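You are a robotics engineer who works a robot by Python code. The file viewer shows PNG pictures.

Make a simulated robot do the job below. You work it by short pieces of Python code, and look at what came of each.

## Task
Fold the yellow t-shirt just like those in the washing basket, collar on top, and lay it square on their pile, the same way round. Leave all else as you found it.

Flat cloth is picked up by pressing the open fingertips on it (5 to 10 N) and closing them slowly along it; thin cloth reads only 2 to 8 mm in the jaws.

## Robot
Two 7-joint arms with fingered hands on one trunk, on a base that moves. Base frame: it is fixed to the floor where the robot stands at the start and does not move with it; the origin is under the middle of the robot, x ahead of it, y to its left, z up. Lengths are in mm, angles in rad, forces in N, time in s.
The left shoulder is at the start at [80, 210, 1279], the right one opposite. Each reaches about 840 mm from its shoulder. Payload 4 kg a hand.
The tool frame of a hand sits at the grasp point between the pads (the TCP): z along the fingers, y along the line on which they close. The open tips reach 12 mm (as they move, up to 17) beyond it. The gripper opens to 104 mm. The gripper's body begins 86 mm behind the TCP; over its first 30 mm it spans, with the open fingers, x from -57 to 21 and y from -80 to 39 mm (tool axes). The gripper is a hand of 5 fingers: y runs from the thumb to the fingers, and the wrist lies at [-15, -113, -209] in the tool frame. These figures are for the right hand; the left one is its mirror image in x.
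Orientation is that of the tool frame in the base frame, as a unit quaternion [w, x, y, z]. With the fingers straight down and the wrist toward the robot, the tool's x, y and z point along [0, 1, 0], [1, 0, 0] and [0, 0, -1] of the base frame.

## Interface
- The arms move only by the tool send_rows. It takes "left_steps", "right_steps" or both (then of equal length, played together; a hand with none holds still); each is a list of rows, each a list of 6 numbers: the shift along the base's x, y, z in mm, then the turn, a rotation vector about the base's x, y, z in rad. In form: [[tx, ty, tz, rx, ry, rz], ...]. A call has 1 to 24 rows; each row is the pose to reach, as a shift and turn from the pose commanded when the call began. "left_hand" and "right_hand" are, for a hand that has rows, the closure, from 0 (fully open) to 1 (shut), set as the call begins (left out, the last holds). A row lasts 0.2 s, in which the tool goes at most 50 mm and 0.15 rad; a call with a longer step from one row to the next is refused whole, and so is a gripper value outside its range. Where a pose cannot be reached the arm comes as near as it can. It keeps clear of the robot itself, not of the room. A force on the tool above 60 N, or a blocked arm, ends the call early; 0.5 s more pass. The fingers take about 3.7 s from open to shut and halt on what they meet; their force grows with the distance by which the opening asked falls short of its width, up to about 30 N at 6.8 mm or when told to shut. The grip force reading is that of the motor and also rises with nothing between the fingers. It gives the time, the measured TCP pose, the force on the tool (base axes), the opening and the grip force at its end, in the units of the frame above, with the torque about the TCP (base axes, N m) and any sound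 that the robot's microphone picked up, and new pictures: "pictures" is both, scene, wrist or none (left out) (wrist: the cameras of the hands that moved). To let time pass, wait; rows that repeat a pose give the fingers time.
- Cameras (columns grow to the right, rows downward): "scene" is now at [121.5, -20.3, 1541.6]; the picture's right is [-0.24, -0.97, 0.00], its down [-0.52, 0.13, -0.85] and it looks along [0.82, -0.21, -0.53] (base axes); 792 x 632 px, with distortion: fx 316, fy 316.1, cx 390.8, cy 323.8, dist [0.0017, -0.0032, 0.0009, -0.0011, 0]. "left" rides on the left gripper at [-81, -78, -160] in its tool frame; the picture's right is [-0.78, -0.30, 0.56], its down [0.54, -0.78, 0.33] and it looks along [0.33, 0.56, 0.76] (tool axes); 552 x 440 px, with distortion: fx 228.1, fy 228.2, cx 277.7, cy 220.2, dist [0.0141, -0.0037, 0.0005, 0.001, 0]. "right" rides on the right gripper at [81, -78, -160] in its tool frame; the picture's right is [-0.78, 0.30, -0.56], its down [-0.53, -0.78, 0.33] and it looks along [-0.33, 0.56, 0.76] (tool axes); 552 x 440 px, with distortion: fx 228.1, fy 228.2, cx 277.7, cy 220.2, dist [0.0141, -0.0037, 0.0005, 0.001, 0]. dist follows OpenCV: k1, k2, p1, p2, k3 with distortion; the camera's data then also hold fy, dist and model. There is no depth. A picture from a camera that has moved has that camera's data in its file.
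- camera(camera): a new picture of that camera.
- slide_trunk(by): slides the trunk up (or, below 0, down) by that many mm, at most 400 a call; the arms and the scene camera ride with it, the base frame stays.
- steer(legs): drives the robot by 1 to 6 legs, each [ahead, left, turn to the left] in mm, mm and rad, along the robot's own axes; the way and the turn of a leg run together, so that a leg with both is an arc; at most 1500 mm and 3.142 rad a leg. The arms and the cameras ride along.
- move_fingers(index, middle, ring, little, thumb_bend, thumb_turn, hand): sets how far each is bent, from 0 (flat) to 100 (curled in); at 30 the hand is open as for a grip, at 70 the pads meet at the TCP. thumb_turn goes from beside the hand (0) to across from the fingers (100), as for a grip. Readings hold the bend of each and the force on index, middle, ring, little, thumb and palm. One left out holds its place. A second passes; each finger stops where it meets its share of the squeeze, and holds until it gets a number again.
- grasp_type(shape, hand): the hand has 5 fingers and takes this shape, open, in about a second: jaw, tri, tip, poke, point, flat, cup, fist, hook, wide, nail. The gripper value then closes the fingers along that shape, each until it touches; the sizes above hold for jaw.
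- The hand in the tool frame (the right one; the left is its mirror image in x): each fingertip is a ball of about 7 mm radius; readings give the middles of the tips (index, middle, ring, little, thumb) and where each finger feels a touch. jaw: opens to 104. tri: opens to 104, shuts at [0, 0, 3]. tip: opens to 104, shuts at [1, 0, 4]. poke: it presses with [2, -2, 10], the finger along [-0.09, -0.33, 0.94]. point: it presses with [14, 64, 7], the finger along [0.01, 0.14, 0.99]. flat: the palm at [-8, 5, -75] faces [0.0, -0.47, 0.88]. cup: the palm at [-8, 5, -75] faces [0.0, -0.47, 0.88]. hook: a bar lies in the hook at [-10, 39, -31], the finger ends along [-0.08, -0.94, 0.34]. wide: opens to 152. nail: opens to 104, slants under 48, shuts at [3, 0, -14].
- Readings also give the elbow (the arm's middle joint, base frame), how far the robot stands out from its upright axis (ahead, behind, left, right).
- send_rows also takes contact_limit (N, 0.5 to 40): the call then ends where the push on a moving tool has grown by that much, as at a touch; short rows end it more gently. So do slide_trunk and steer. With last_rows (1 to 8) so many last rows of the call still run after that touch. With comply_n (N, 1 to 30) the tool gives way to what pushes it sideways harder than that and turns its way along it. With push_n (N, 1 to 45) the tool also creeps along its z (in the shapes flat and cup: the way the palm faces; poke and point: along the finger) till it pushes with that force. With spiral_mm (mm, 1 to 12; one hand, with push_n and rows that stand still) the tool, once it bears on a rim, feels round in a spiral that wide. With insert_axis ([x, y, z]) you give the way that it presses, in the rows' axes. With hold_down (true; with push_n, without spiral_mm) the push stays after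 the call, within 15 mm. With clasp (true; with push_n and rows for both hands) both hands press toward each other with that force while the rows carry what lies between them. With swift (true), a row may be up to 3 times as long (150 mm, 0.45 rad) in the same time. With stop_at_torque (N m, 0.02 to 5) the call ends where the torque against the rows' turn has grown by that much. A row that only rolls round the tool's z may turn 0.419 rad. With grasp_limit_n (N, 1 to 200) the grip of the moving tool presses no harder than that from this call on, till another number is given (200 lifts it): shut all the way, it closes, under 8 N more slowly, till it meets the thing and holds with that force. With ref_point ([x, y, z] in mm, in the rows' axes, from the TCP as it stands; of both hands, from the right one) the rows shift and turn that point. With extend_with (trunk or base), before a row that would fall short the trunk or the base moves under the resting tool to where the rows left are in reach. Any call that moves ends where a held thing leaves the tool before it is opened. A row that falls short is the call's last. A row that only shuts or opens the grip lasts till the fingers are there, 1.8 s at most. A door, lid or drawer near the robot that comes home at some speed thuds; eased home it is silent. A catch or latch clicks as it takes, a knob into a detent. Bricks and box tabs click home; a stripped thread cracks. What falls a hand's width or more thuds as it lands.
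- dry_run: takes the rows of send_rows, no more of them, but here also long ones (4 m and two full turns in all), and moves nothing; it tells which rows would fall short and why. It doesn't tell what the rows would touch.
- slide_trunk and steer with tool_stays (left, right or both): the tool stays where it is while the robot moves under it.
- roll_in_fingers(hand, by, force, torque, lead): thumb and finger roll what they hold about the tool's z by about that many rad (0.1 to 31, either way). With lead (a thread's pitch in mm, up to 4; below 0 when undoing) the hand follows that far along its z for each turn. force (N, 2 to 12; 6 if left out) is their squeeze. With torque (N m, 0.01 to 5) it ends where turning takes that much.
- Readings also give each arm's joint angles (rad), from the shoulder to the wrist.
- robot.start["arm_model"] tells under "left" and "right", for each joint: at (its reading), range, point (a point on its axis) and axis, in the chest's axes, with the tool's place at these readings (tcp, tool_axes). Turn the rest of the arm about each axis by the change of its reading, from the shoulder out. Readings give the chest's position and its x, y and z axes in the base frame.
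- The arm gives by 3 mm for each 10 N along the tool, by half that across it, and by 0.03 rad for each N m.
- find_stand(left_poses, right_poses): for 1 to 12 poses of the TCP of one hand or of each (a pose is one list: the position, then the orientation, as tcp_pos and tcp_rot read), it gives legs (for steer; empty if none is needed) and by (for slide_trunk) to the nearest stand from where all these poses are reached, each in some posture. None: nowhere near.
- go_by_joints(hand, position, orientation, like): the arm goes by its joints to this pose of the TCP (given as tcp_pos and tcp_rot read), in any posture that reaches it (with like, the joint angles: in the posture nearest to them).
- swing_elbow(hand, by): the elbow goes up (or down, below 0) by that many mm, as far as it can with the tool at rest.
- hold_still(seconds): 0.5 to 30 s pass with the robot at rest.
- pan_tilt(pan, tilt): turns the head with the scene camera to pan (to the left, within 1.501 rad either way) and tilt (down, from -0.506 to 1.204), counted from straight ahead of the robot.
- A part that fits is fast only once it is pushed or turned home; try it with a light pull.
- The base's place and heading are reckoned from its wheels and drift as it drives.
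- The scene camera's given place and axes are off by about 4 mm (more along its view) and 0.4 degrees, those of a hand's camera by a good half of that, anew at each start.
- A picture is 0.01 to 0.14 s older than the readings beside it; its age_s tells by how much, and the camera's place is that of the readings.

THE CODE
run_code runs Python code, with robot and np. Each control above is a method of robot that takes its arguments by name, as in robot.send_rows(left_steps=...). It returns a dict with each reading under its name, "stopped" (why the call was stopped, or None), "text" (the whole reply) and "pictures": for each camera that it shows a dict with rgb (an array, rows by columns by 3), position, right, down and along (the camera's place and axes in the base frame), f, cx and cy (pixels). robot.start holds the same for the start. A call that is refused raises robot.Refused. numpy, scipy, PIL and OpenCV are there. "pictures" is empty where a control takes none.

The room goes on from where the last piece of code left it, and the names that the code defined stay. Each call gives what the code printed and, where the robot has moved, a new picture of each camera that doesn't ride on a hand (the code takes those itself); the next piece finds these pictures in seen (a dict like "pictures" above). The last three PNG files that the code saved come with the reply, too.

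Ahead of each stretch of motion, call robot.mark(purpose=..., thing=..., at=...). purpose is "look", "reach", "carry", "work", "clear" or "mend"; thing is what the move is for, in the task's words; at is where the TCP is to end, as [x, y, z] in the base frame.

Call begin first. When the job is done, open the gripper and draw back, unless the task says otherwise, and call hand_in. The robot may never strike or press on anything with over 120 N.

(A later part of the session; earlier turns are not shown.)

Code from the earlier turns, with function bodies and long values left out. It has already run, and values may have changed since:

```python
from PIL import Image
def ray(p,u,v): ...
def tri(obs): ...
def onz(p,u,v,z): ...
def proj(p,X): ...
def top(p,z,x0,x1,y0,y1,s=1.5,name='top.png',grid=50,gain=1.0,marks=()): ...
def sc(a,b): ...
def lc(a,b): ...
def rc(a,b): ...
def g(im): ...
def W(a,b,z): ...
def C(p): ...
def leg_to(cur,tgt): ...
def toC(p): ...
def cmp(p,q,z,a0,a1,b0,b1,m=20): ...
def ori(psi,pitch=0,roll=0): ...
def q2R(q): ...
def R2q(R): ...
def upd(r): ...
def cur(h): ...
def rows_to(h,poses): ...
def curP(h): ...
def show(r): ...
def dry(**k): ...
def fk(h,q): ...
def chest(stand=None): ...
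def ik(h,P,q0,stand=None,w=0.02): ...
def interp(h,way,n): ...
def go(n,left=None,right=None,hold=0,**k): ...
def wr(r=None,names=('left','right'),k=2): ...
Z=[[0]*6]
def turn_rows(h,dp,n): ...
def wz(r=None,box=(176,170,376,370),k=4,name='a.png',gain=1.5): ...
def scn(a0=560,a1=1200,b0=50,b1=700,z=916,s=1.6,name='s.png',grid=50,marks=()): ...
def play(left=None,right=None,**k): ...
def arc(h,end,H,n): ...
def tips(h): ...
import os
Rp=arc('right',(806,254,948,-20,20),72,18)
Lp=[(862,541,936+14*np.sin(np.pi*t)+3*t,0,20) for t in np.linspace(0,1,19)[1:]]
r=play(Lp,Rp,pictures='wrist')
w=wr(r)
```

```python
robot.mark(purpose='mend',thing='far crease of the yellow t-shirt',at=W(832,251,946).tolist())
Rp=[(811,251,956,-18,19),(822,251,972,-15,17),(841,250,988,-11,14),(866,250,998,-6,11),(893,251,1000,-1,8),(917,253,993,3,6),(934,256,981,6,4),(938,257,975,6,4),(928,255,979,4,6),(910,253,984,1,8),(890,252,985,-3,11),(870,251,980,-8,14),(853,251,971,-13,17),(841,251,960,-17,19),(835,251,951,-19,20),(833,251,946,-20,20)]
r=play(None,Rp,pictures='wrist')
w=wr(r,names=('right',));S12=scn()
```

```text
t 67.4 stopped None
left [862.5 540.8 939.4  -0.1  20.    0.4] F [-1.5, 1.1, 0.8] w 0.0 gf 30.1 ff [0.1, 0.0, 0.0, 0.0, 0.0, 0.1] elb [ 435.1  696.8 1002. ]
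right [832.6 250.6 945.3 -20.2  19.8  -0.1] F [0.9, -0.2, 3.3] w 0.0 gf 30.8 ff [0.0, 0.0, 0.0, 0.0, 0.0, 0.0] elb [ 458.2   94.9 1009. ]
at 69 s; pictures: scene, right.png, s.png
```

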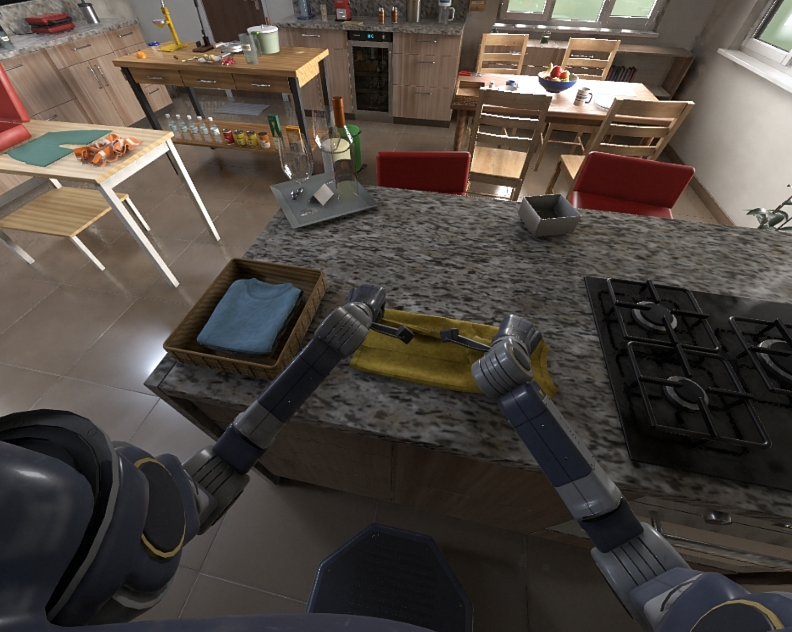

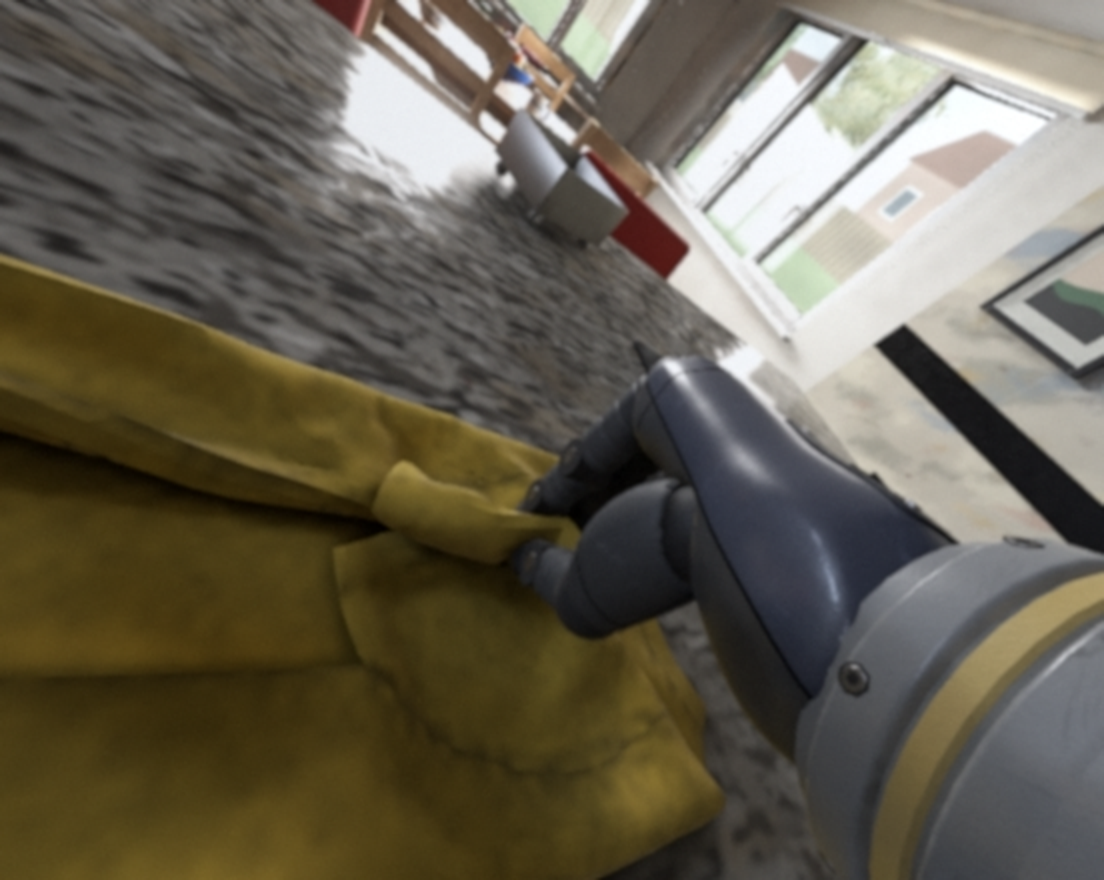

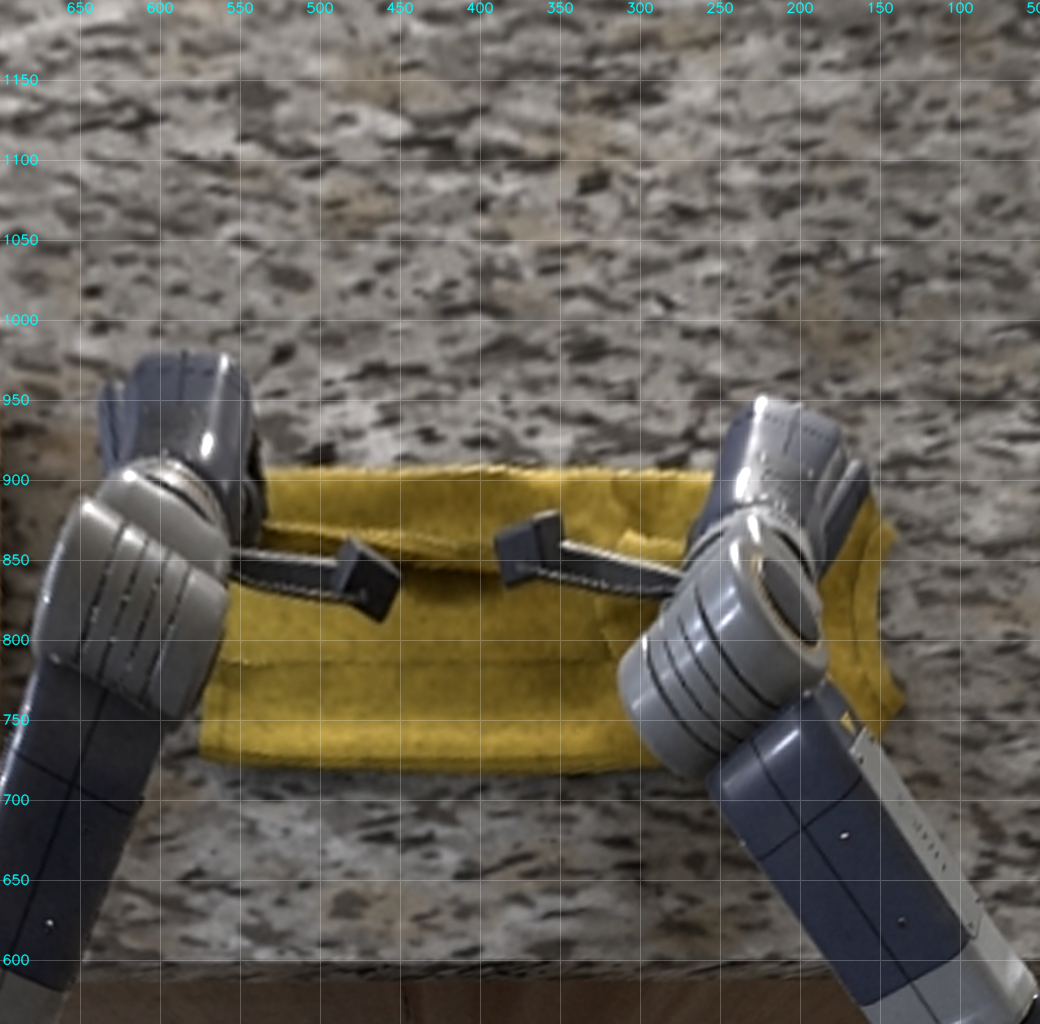

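```python
robot.mark(purpose='clear',thing='far side of the yellow t-shirt',at=W(760,270,960).tolist())
Lp=[(861,541,939,0,19),(859,541,939,0,17),(856,541,939,0,14),(852,541,939,0,11),(847,541,939,0,8),(839,541,939,0,5),(828,541,939,0,2),(815,541,939,0,0),(800,541,941,-2,0),(785,543,948,-6,0),(772,547,962,-12,0),(762,552,980,-19,0)]
Rp=[(831,251,945,-20,19),(828,251,945,-20,17),(825,251,945,-20,14),(820,251,945,-20,11),(813,250,945,-19,8),(803,249,944,-18,5),(790,248,944,-16,2),(775,247,944,-14,0),(758,246,944,-12,0),(742,246,948,-8,0),(735,250,962,-3,0),(738,260,982,4,0)]
r=play(Lp,Rp,left_hand=.48,right_hand=.48,pictures='wrist')
w=wr(r);S13=scn(600,1050,80,640,s=2.2,z=920)
```

```text
t 71.9 stopped None
left [761.7 552.  980.6 -18.7   0.3   0. ] F [1.9, 0.5, 1.2] w 52.8 gf 0.1 ff [0.0, 0.0, 0.1, 0.1, 0.0, 0.0] elb [ 444.7  736.1 1022. ]
right [738.3 259.7 982.7   3.9  -0.    0. ] F [0.5, -0.9, -0.2] w 54.0 gf 0.1 ff [0.0, 0.1, 0.0, 0.0, 0.0, 0.0] elb [ 446.6   70.7 1014. ]
at 72 s; pictures: scene, left.png, right.png, s.png
```

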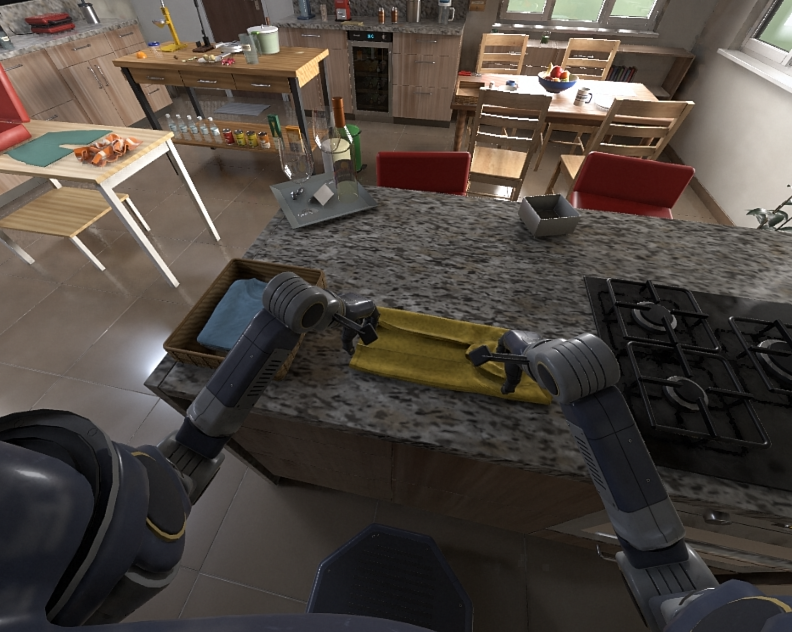

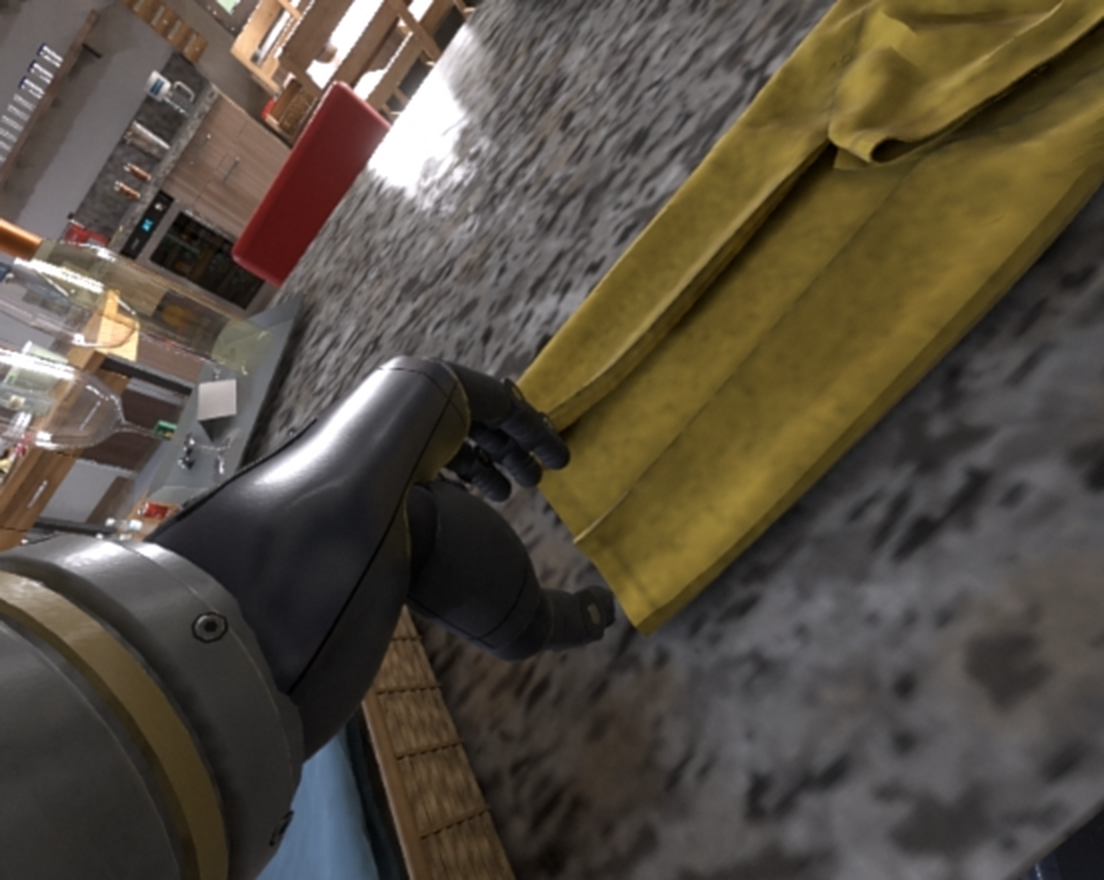

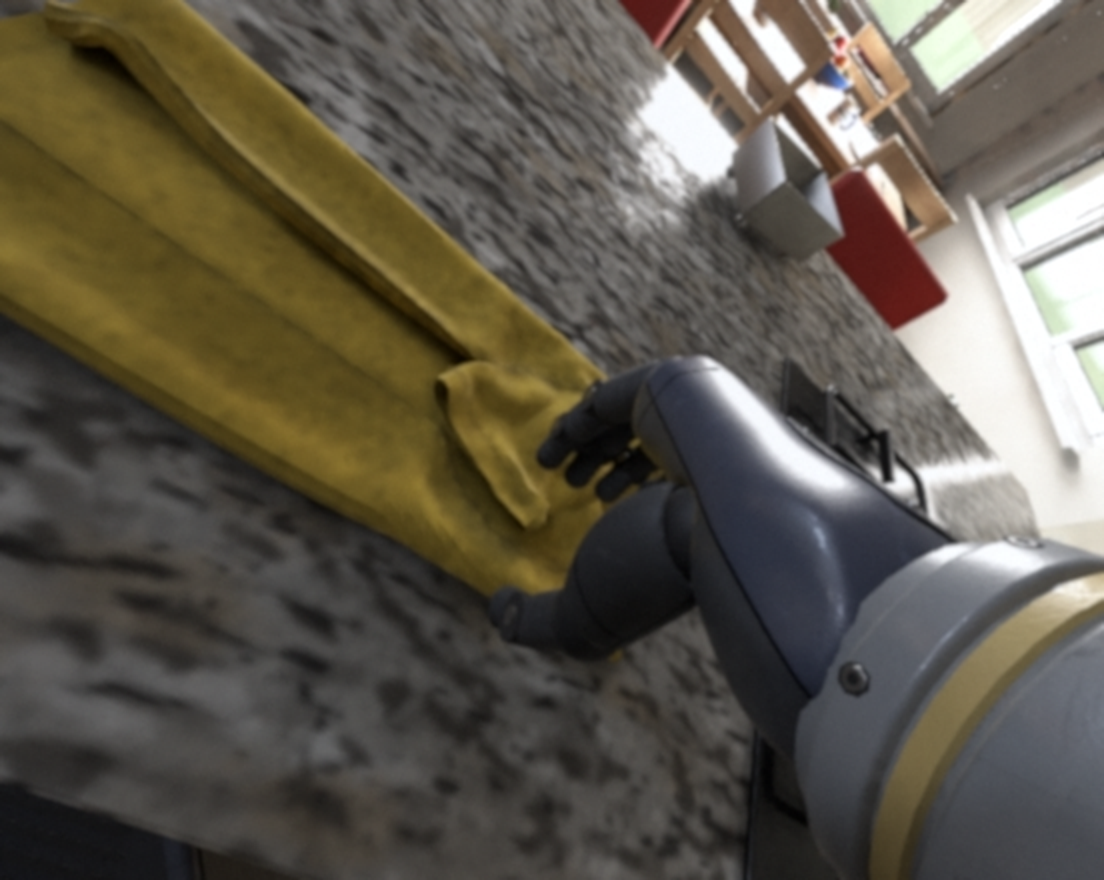

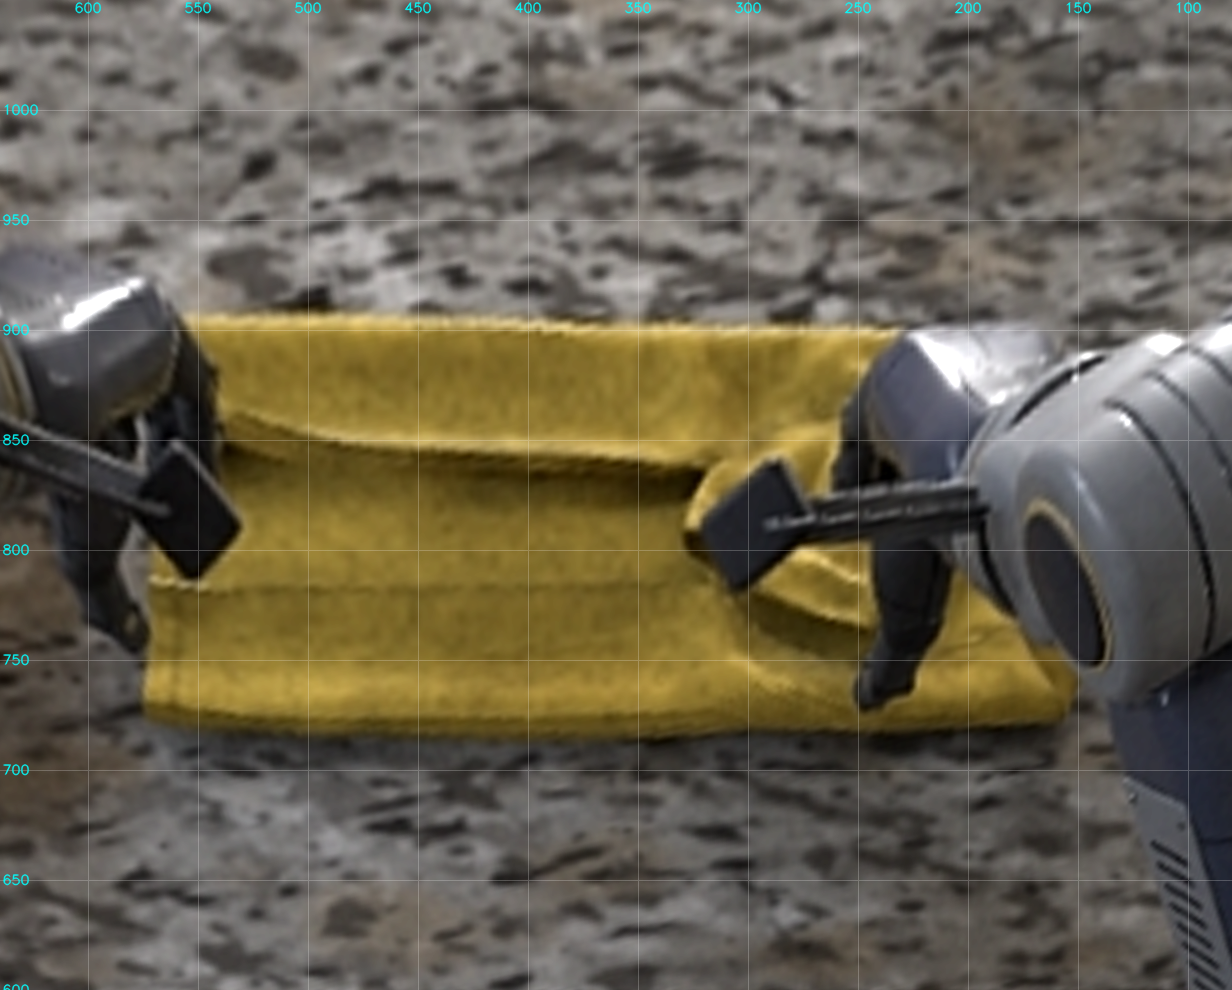

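```python
Lp=interp('left',[(750,575,990,-60,0),(752,572,958,-92,0)],14)
Rp=interp('right',[(810,380,1000,35,0),(872,500,990,66,0),(878,548,960,76,0)],14)
dry(left=Lp,right=Rp)
# the later fold, for reach only
dry(left=[Lp[-1],(752,562,923,-92,0),(752,380,1090,-90,-8),(750,180,950,-88,-15)],right=[Rp[-1],(878,552,923,76,0),(878,380,1090,80,8),(876,180,950,85,15)])
```

```text
every row is in reach
left fingertips at the last pose, as now bent (base frame): [[881.0, 263.0, 953.0], [896.0, 257.0, 953.0], [911.0, 251.0, 957.0], [925.0, 243.0, 970.0], [911.0, 325.0, 955.0]]
right fingertips at the last pose, as now bent (base frame): [[1024.0, 262.0, 955.0], [1037.0, 252.0, 955.0], [1052.0, 244.0, 958.0], [1066.0, 237.0, 971.0], [990.0, 200.0, 956.0]]
every row is in reach
left fingertips at the last pose, as now bent (base frame): [[753.0, -105.0, 937.0], [769.0, -110.0, 937.0], [784.0, -116.0, 941.0], [797.0, -127.0, 952.0], [778.0, -44.0, 956.0]]
right fingertips at the last pose, as now bent (base frame): [[895.0, -83.0, 954.0], [911.0, -91.0, 954.0], [926.0, -98.0, 957.0], [939.0, -105.0, 970.0], [873.0, -147.0, 937.0]]
at 72 s; pictures: scene
```

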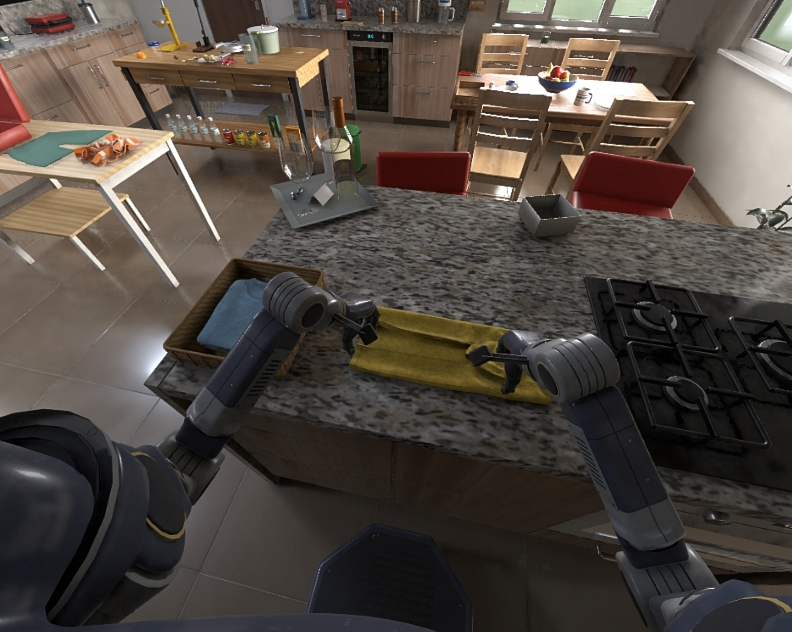

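```python
robot.mark(purpose='reach',thing='hem of the yellow t-shirt',at=W(878,552,924).tolist())
r=play(Lp,Rp,pictures='wrist')
w=wr(r)
def both(w,z,a0,a1,b0,b1,s=3.2,name='a.png',grid=20):
    ims=[]
    for h in('left','right'):
        top(w[h],z,a0,a1,b0,b1,s,'/tmp/t.png',grid=grid,gain=1.4,marks=np.vstack([tips('left'),tips('right')]));ims.append(np.array(Image.open('/tmp/t.png')))
    Image.fromarray(np.hstack(ims)).save(name)
both(w,918,680,960,420,660)
```

```text
t 75.2 stopped None
left [752.1 572.8 957.8 -91.8   0.2  -0.2] F [-0.7, -0.5, 2.6] w 52.8 gf 0.1 ff [0.0, 0.0, 0.0, 0.0, 0.0, 0.0] elb [ 497.3  779.8 1076. ]
right [878.  549.5 959.3  75.8  -0.1  -0.1] F [0.2, -1.9, 1.0] w 54.0 gf 0.0 ff [0.1, 0.1, 0.0, 0.0, 0.1, 0.0] elb [ 633.4  239.6 1159. ]
at 75 s; pictures: scene, right.png, t.png, a.png
```

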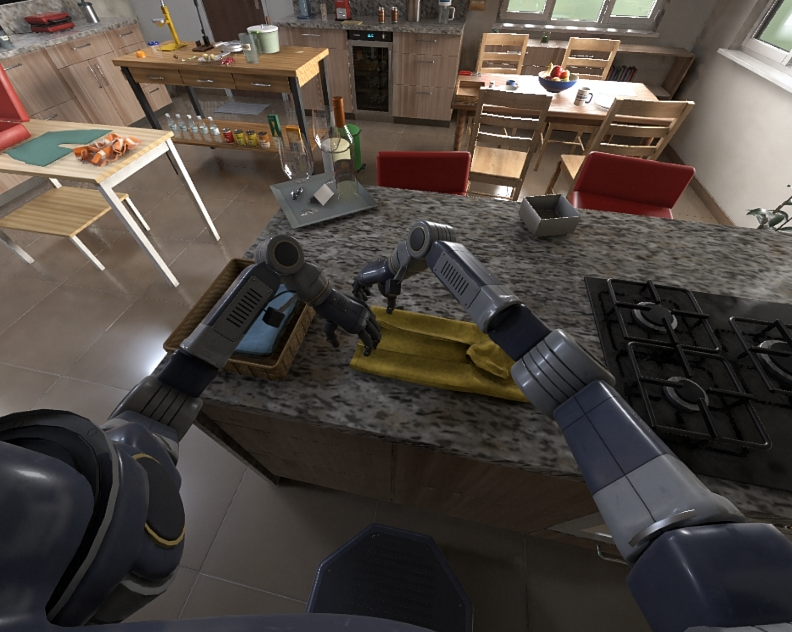

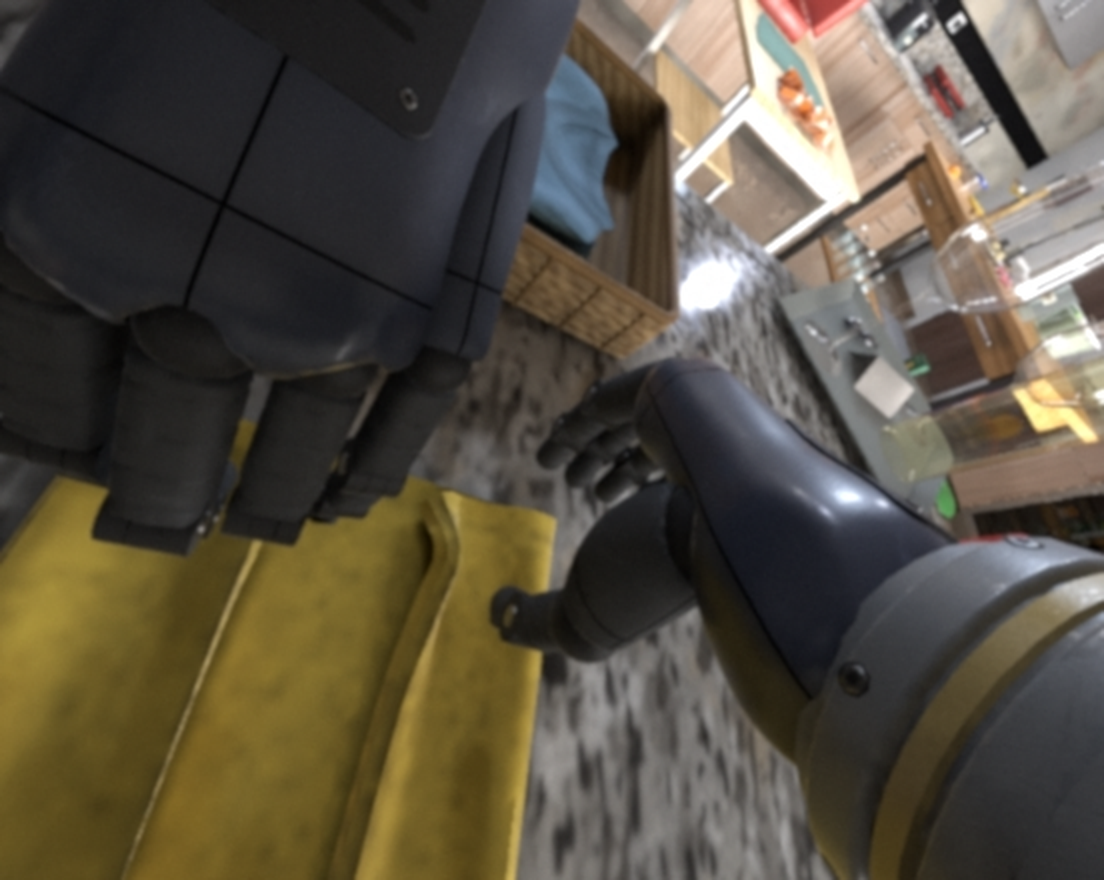

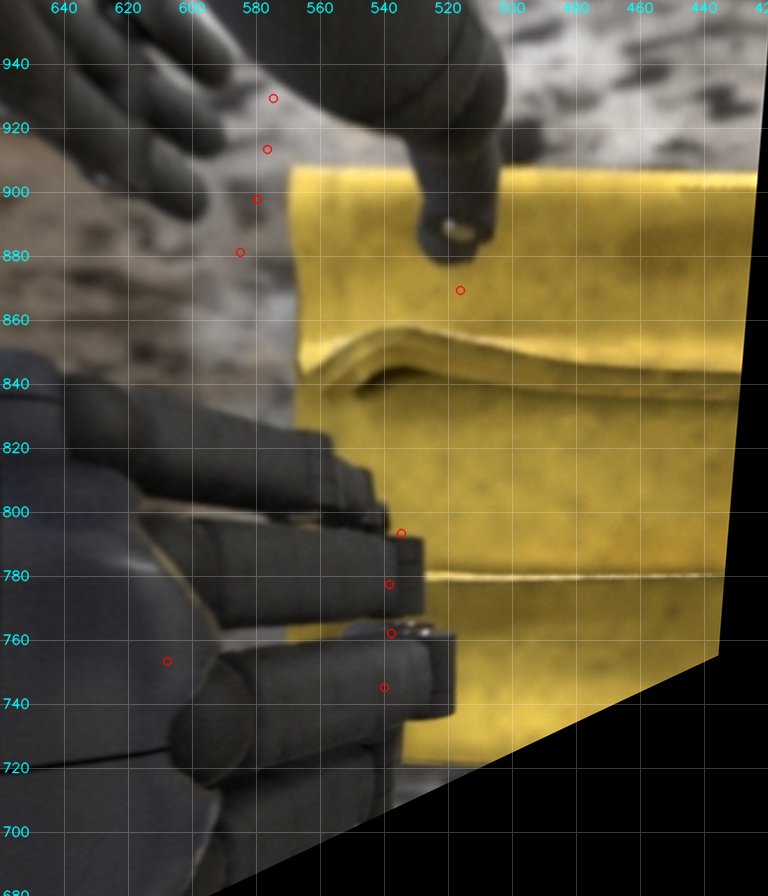

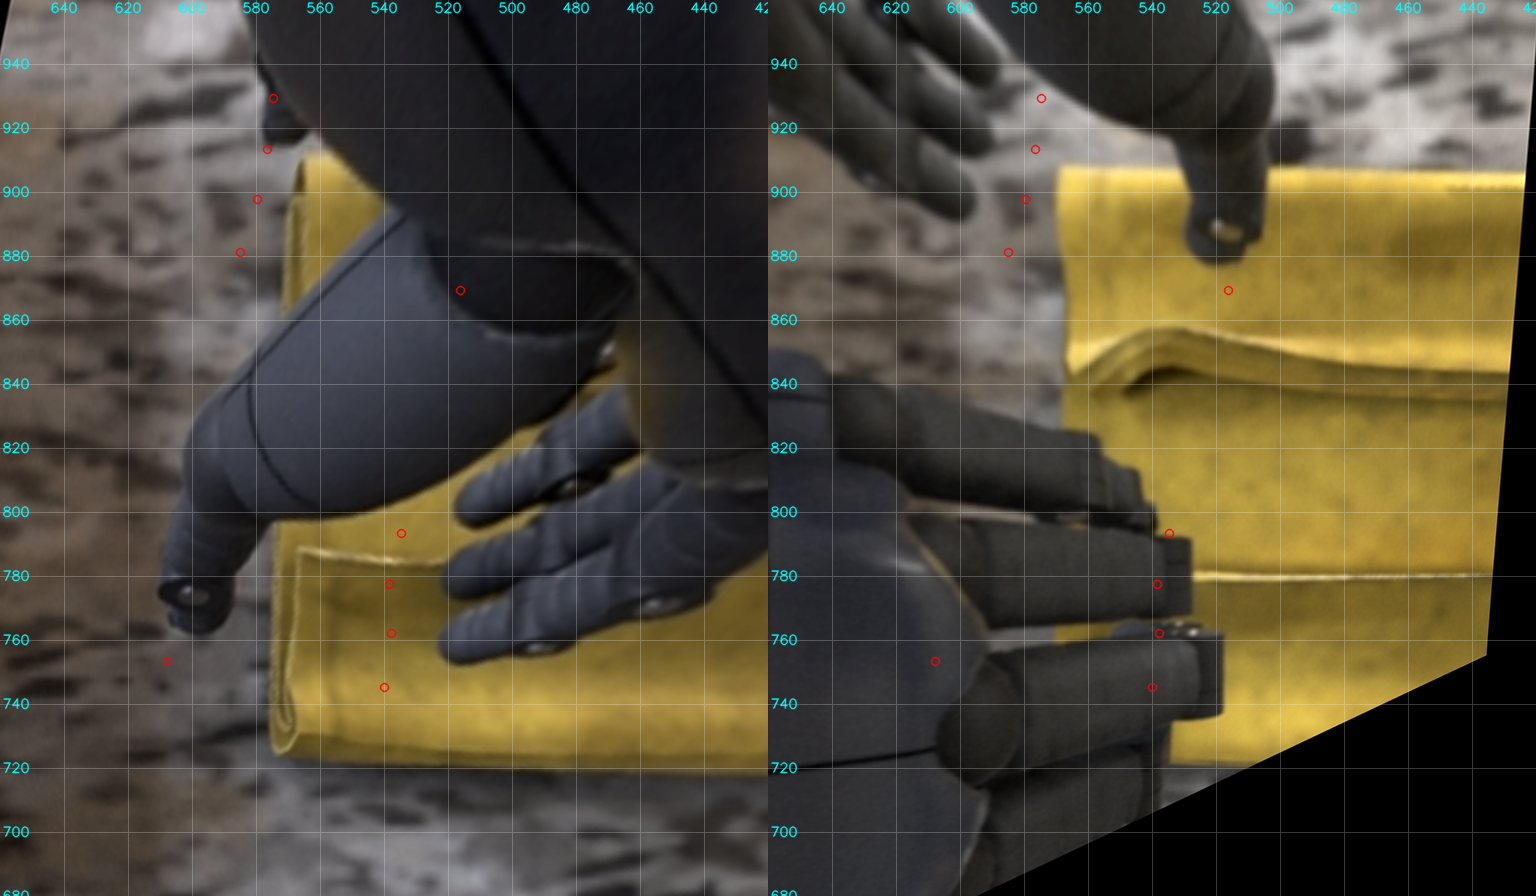

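```python
def both(w,z,a0,a1,b0,b1,s=3.2,name='a.png',grid=20,gain=1.4):
    ims=[]
    for h in('left','right'):
        top(w[h],z,a0,a1,b0,b1,s,'t.png',grid=grid,gain=gain,marks=np.vstack([tips('left'),tips('right')]));ims.append(np.array(Image.open('t.png')))
    os.remove('t.png');Image.fromarray(np.hstack(ims)).save(name)
r=go(5,left=[(750,561,945,-93,0),(750,560,927,-93,1)],right=[(879,555,945,79,0),(879,555,927,79,-1)])
r=robot.send_rows(left_steps=Z*5,right_steps=Z*5,push_n=8);show(r)
r=robot.send_rows(left_steps=Z*10,right_steps=Z*10,push_n=8,left_hand=1,right_hand=1,pictures='wrist');show(r)
print(r['left_fingertips'],r['right_fingertips'])
w=wz(r);S14=scn(600,1050,80,700,s=2,z=920)
```

```text
t 77.3 stopped None
left [750.7 559.8 926.6 -93.5   0.9   0.1] F [-0.2, -0.6, 2.6] w 52.8 gf 0.1 ff [0.0, 0.1, 0.0, 0.0, 0.1, 0.0] elb [ 493.6  772.2 1067. ]
right [879.2 554.1 926.8  79.2  -1.1   0.5] F [0.2, 0.6, 0.9] w 54.0 gf 0.0 ff [0.0, 0.2, 0.0, 0.0, 0.0, 0.0] elb [ 629.6  265.8 1165. ]
t 78.7 stopped None
left [749.5 558.9 924.1 -93.5   1.2   0.2] F [0.7, 1.6, 8.0] w 54.3 gf 0.1 ff [0.0, 0.0, 0.1, 0.0, 0.0, 0.0] elb [ 491.7  771.5 1066. ]
right [878.8 554.3 923.2  79.2  -1.3   0.3] F [0.4, -1.4, 8.3] w 54.3 gf 0.0 ff [0.1, 0.0, 0.1, 0.0, 0.0, 0.1] elb [ 628.3  269.6 1166. ]
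t 83.7 stopped None
left [750.6 558.2 925.9 -93.5   0.9   0.3] F [0.8, 1.4, 7.8] w 0.0 gf 30.2 ff [0.0, 0.1, 0.1, 0.0, 0.0, 0.0] elb [ 493.9  771.3 1067. ]
right [878.6 554.3 923.1  79.2  -1.1   0.4] F [-1.2, -0.8, 8.3] w 0.0 gf 30.0 ff [0.1, 0.0, 0.1, 0.1, 0.0, 0.0] elb [ 628.3  269.6 1165. ]
[[-5.7, 8.3, 4.3], [6.1, 5.2, 5.0], [27.6, 0.7, 0.8], [42.3, 2.3, -12.3], [-1.5, -6.8, 3.2]] [[6.1, -2.3, 2.7], [-9.4, -0.8, 4.3], [-27.7, -0.6, 0.2], [-43.2, 1.2, -12.7], [0.2, -18.2, 1.8]]
at 84 s; pictures: scene, a.png, s.png
```

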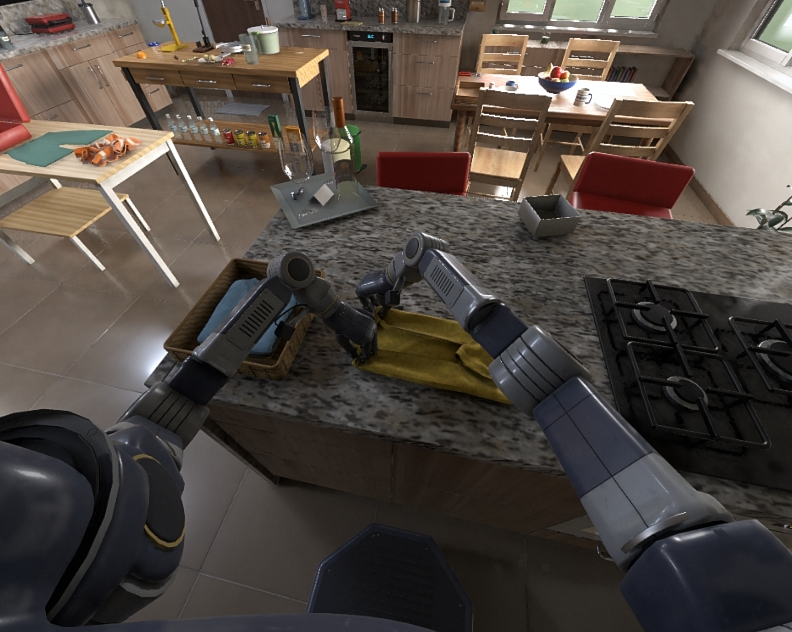

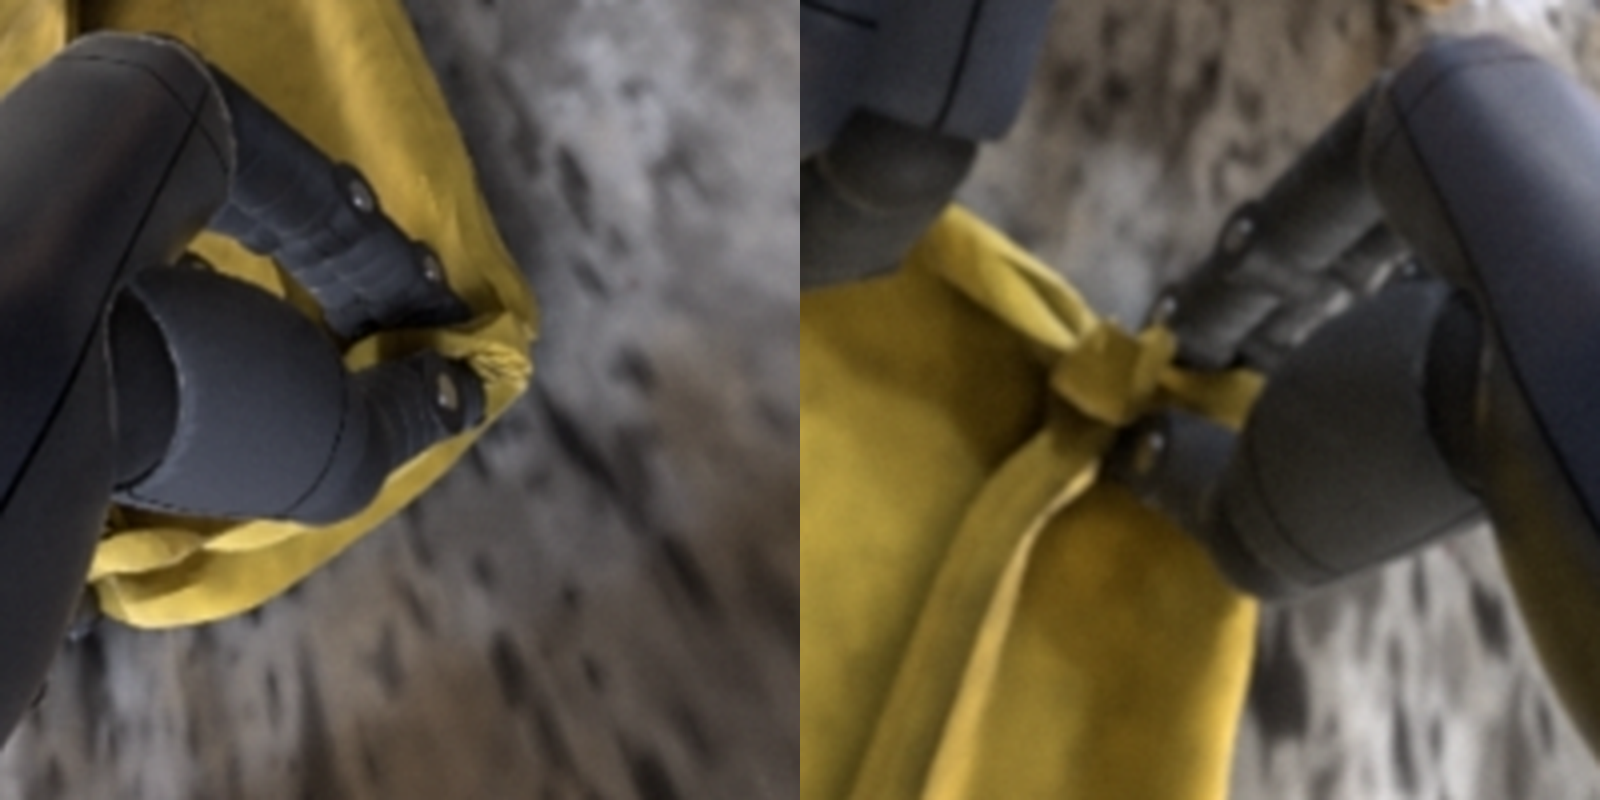

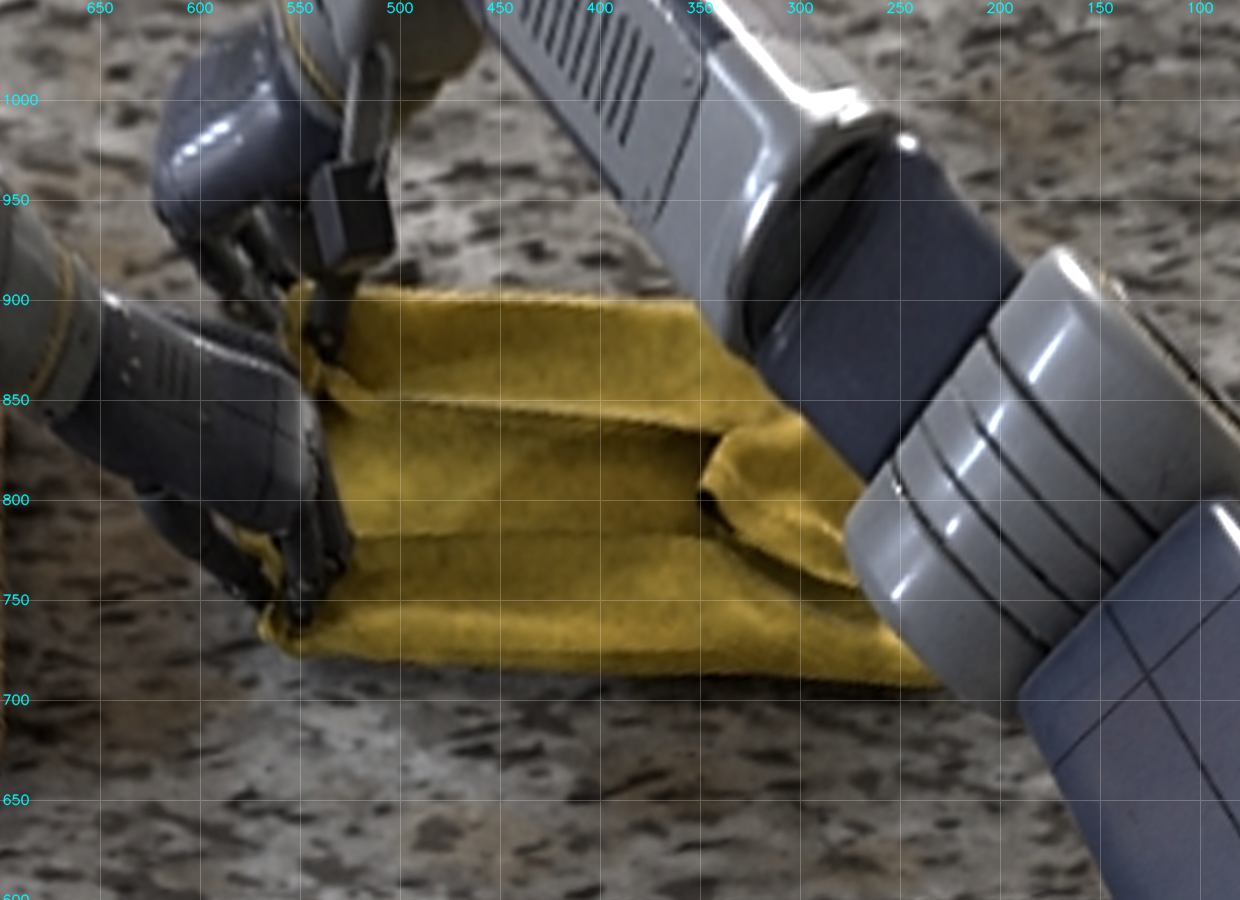

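```python
robot.mark(purpose='work',thing='yellow t-shirt: fold the hem up to the collar',at=W(862,215,950).tolist())
Lp=arc('left',(735,218,956,-92,-15),140,24);Rp=arc('right',(863,226,956,82,15),140,24)
dry(left=Lp,right=Rp)
r=play(Lp,Rp,pictures='wrist')
w=wr(r);S15=scn(600,1050,80,700,s=2,z=920)
```

```text
every row is in reach
left fingertips at the last pose, as now bent (base frame): [[758.0, -39.0, 946.0], [770.0, -40.0, 947.0], [792.0, -45.0, 952.0], [803.0, -55.0, 964.0], [767.0, -27.0, 952.0]]
right fingertips at the last pose, as now bent (base frame): [[884.0, -69.0, 949.0], [898.0, -75.0, 948.0], [914.0, -83.0, 952.0], [927.0, -92.0, 964.0], [882.0, -85.0, 945.0]]
t 89.7 stopped None
left [734.9 218.9 953.7 -91.8 -15.2  -0. ] F [-1.0, 0.5, 1.7] w 0.0 gf 29.9 ff [0.0, 0.1, 0.0, 0.1, 0.0, 0.0] elb [ 627.8  547.9 1155. ]
right [863.7 225.9 952.5  82.   15.1  -0. ] F [-1.3, -0.4, 0.7] w 0.0 gf 30.6 ff [0.0, 0.0, 0.1, 0.1, 0.1, 0.1] elb [ 554.3   56.4 1086. ]
at 90 s; pictures: scene, left.png, right.png, s.png
```

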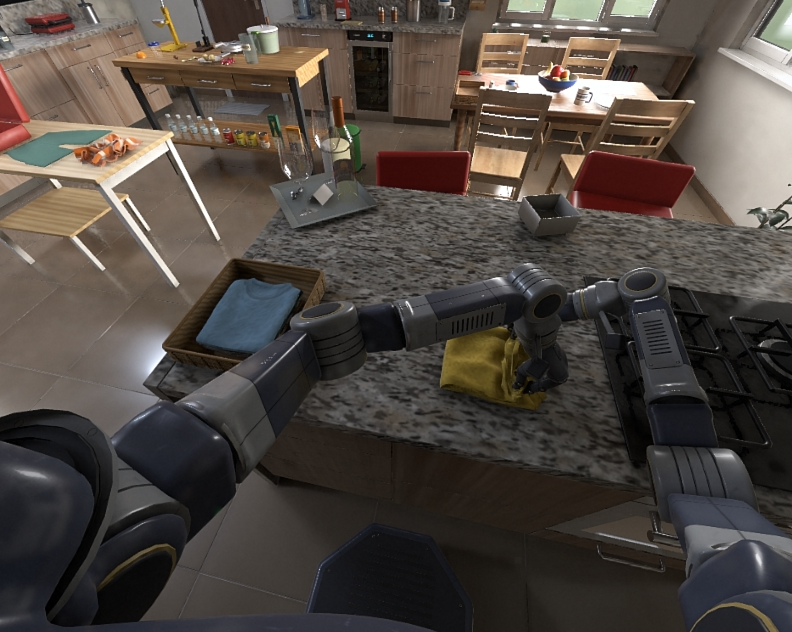

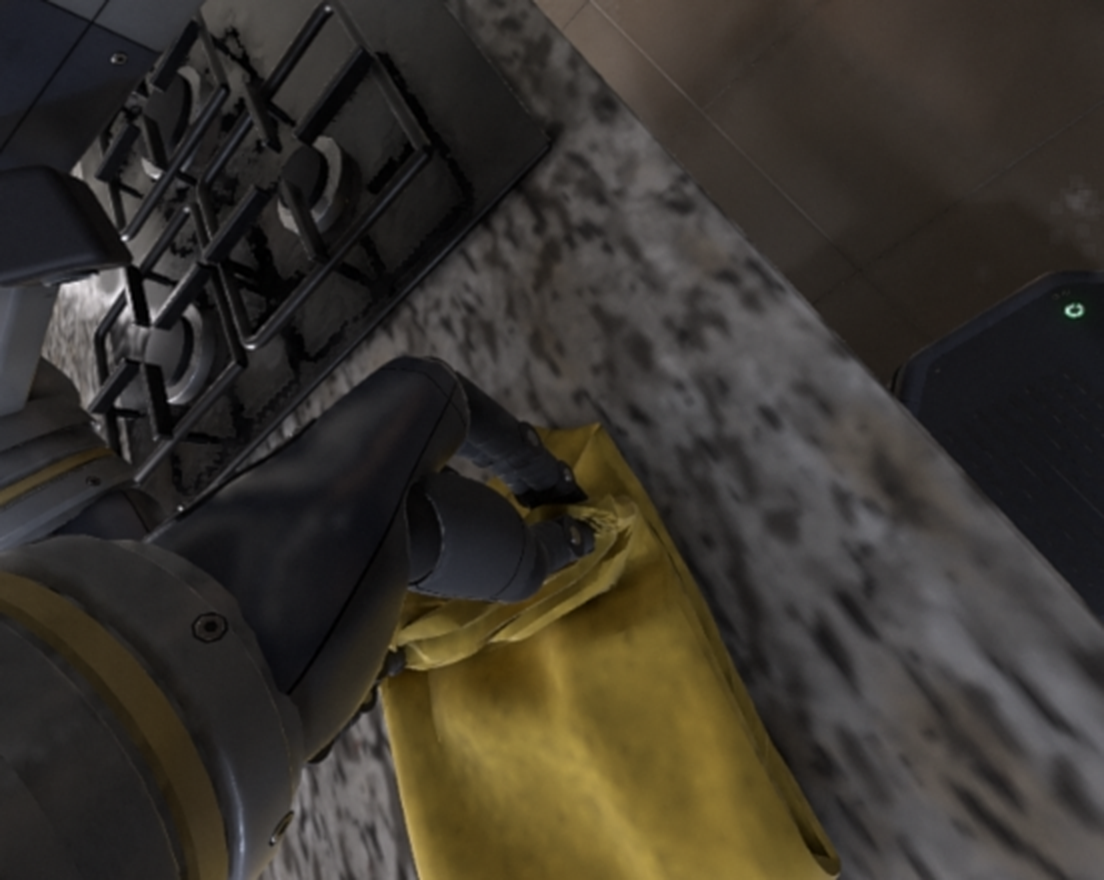

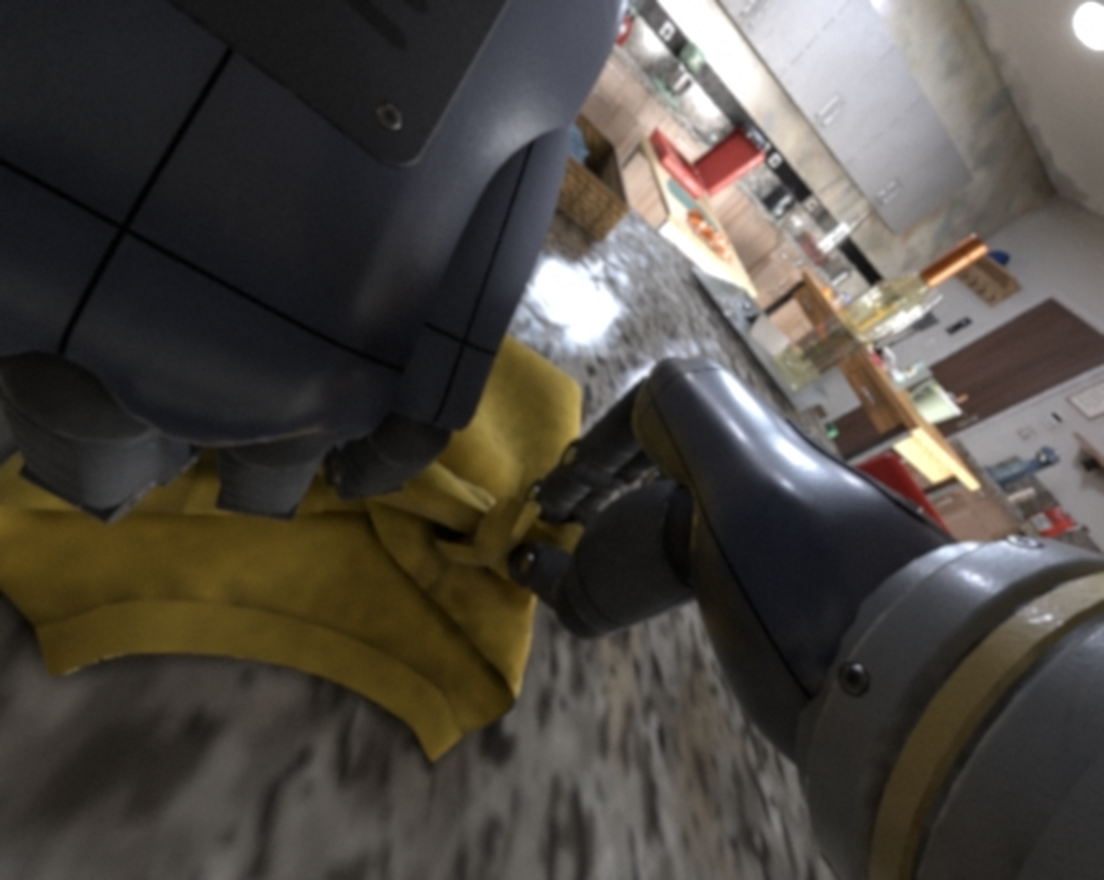

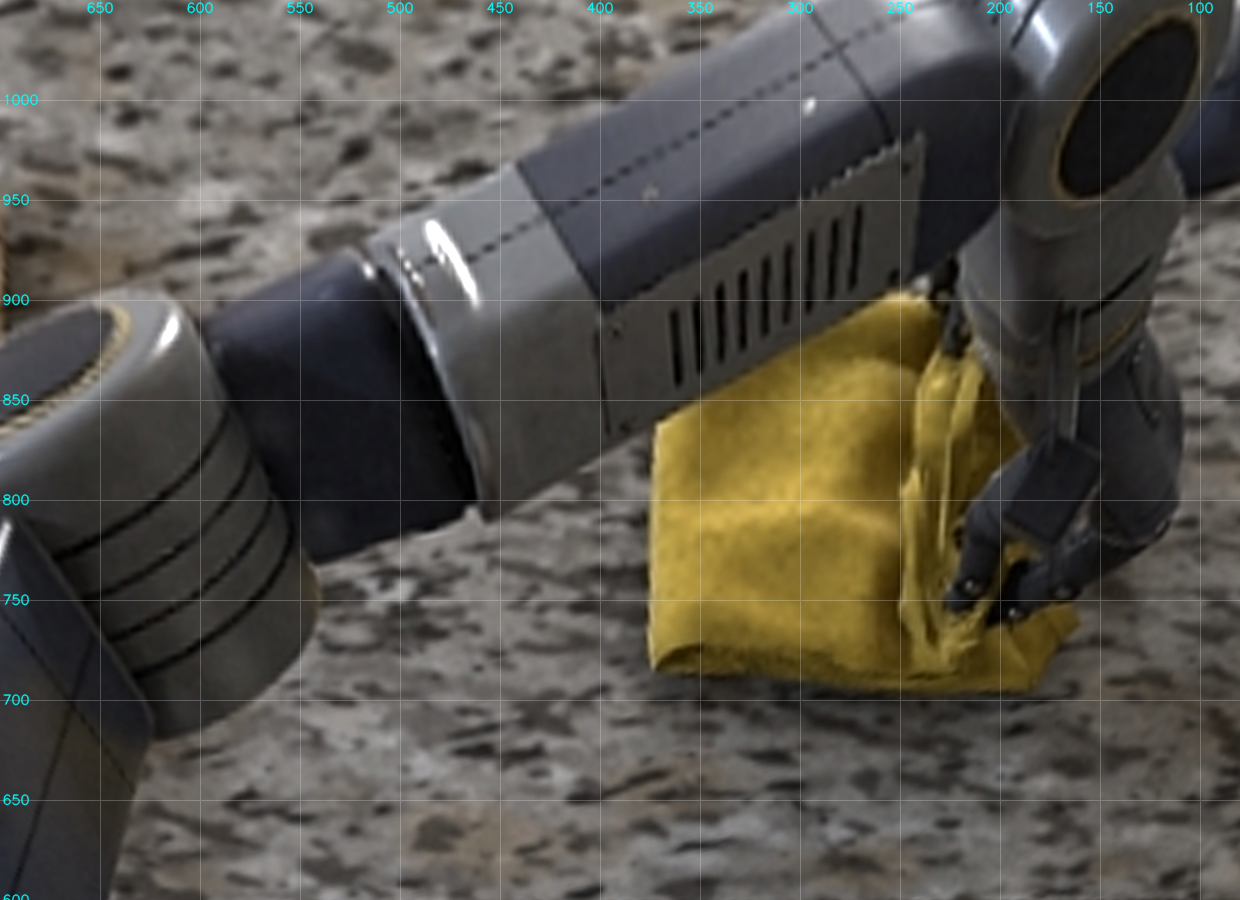

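```python
both(w,916,670,940,120,400,s=2.8,gain=1.7)
for n,(u,v) in dict(neckN=(55,677),neckF=(433,763),back=(215,657),shF=(517,700)).items(): print(n,onz(w['right'],u/2-.5,v/2-.5,916))
print('shN',onz(w['left'],600/2-.5,423/2-.5,918),'foldN',onz(w['left'],838/2-.5,872/2-.5,925))
print(tips('left'),tips('right'))
```

```text
neckN [745.1 151.6 916. ]
neckF [847.6 145.4 916. ]
back [774.5 162.5 916. ]
shF [878.6 169.2 916. ]
shN [707.6 178.5 918. ] foldN [717.  366.8 925. ]
[[729.2 214.4 947.7]
 [741.3 214.2 947. ]
 [763.  218.1 953.9]
 [777.  212.1 965. ]
 [733.6 226.3 952.4]] [[857.5 227.1 949.2]
 [873.7 224.9 948.9]
 [891.1 221.6 952.2]
 [906.2 217.8 965.1]
 [861.9 210.3 946.5]]
at 90 s; pictures: a.png
```

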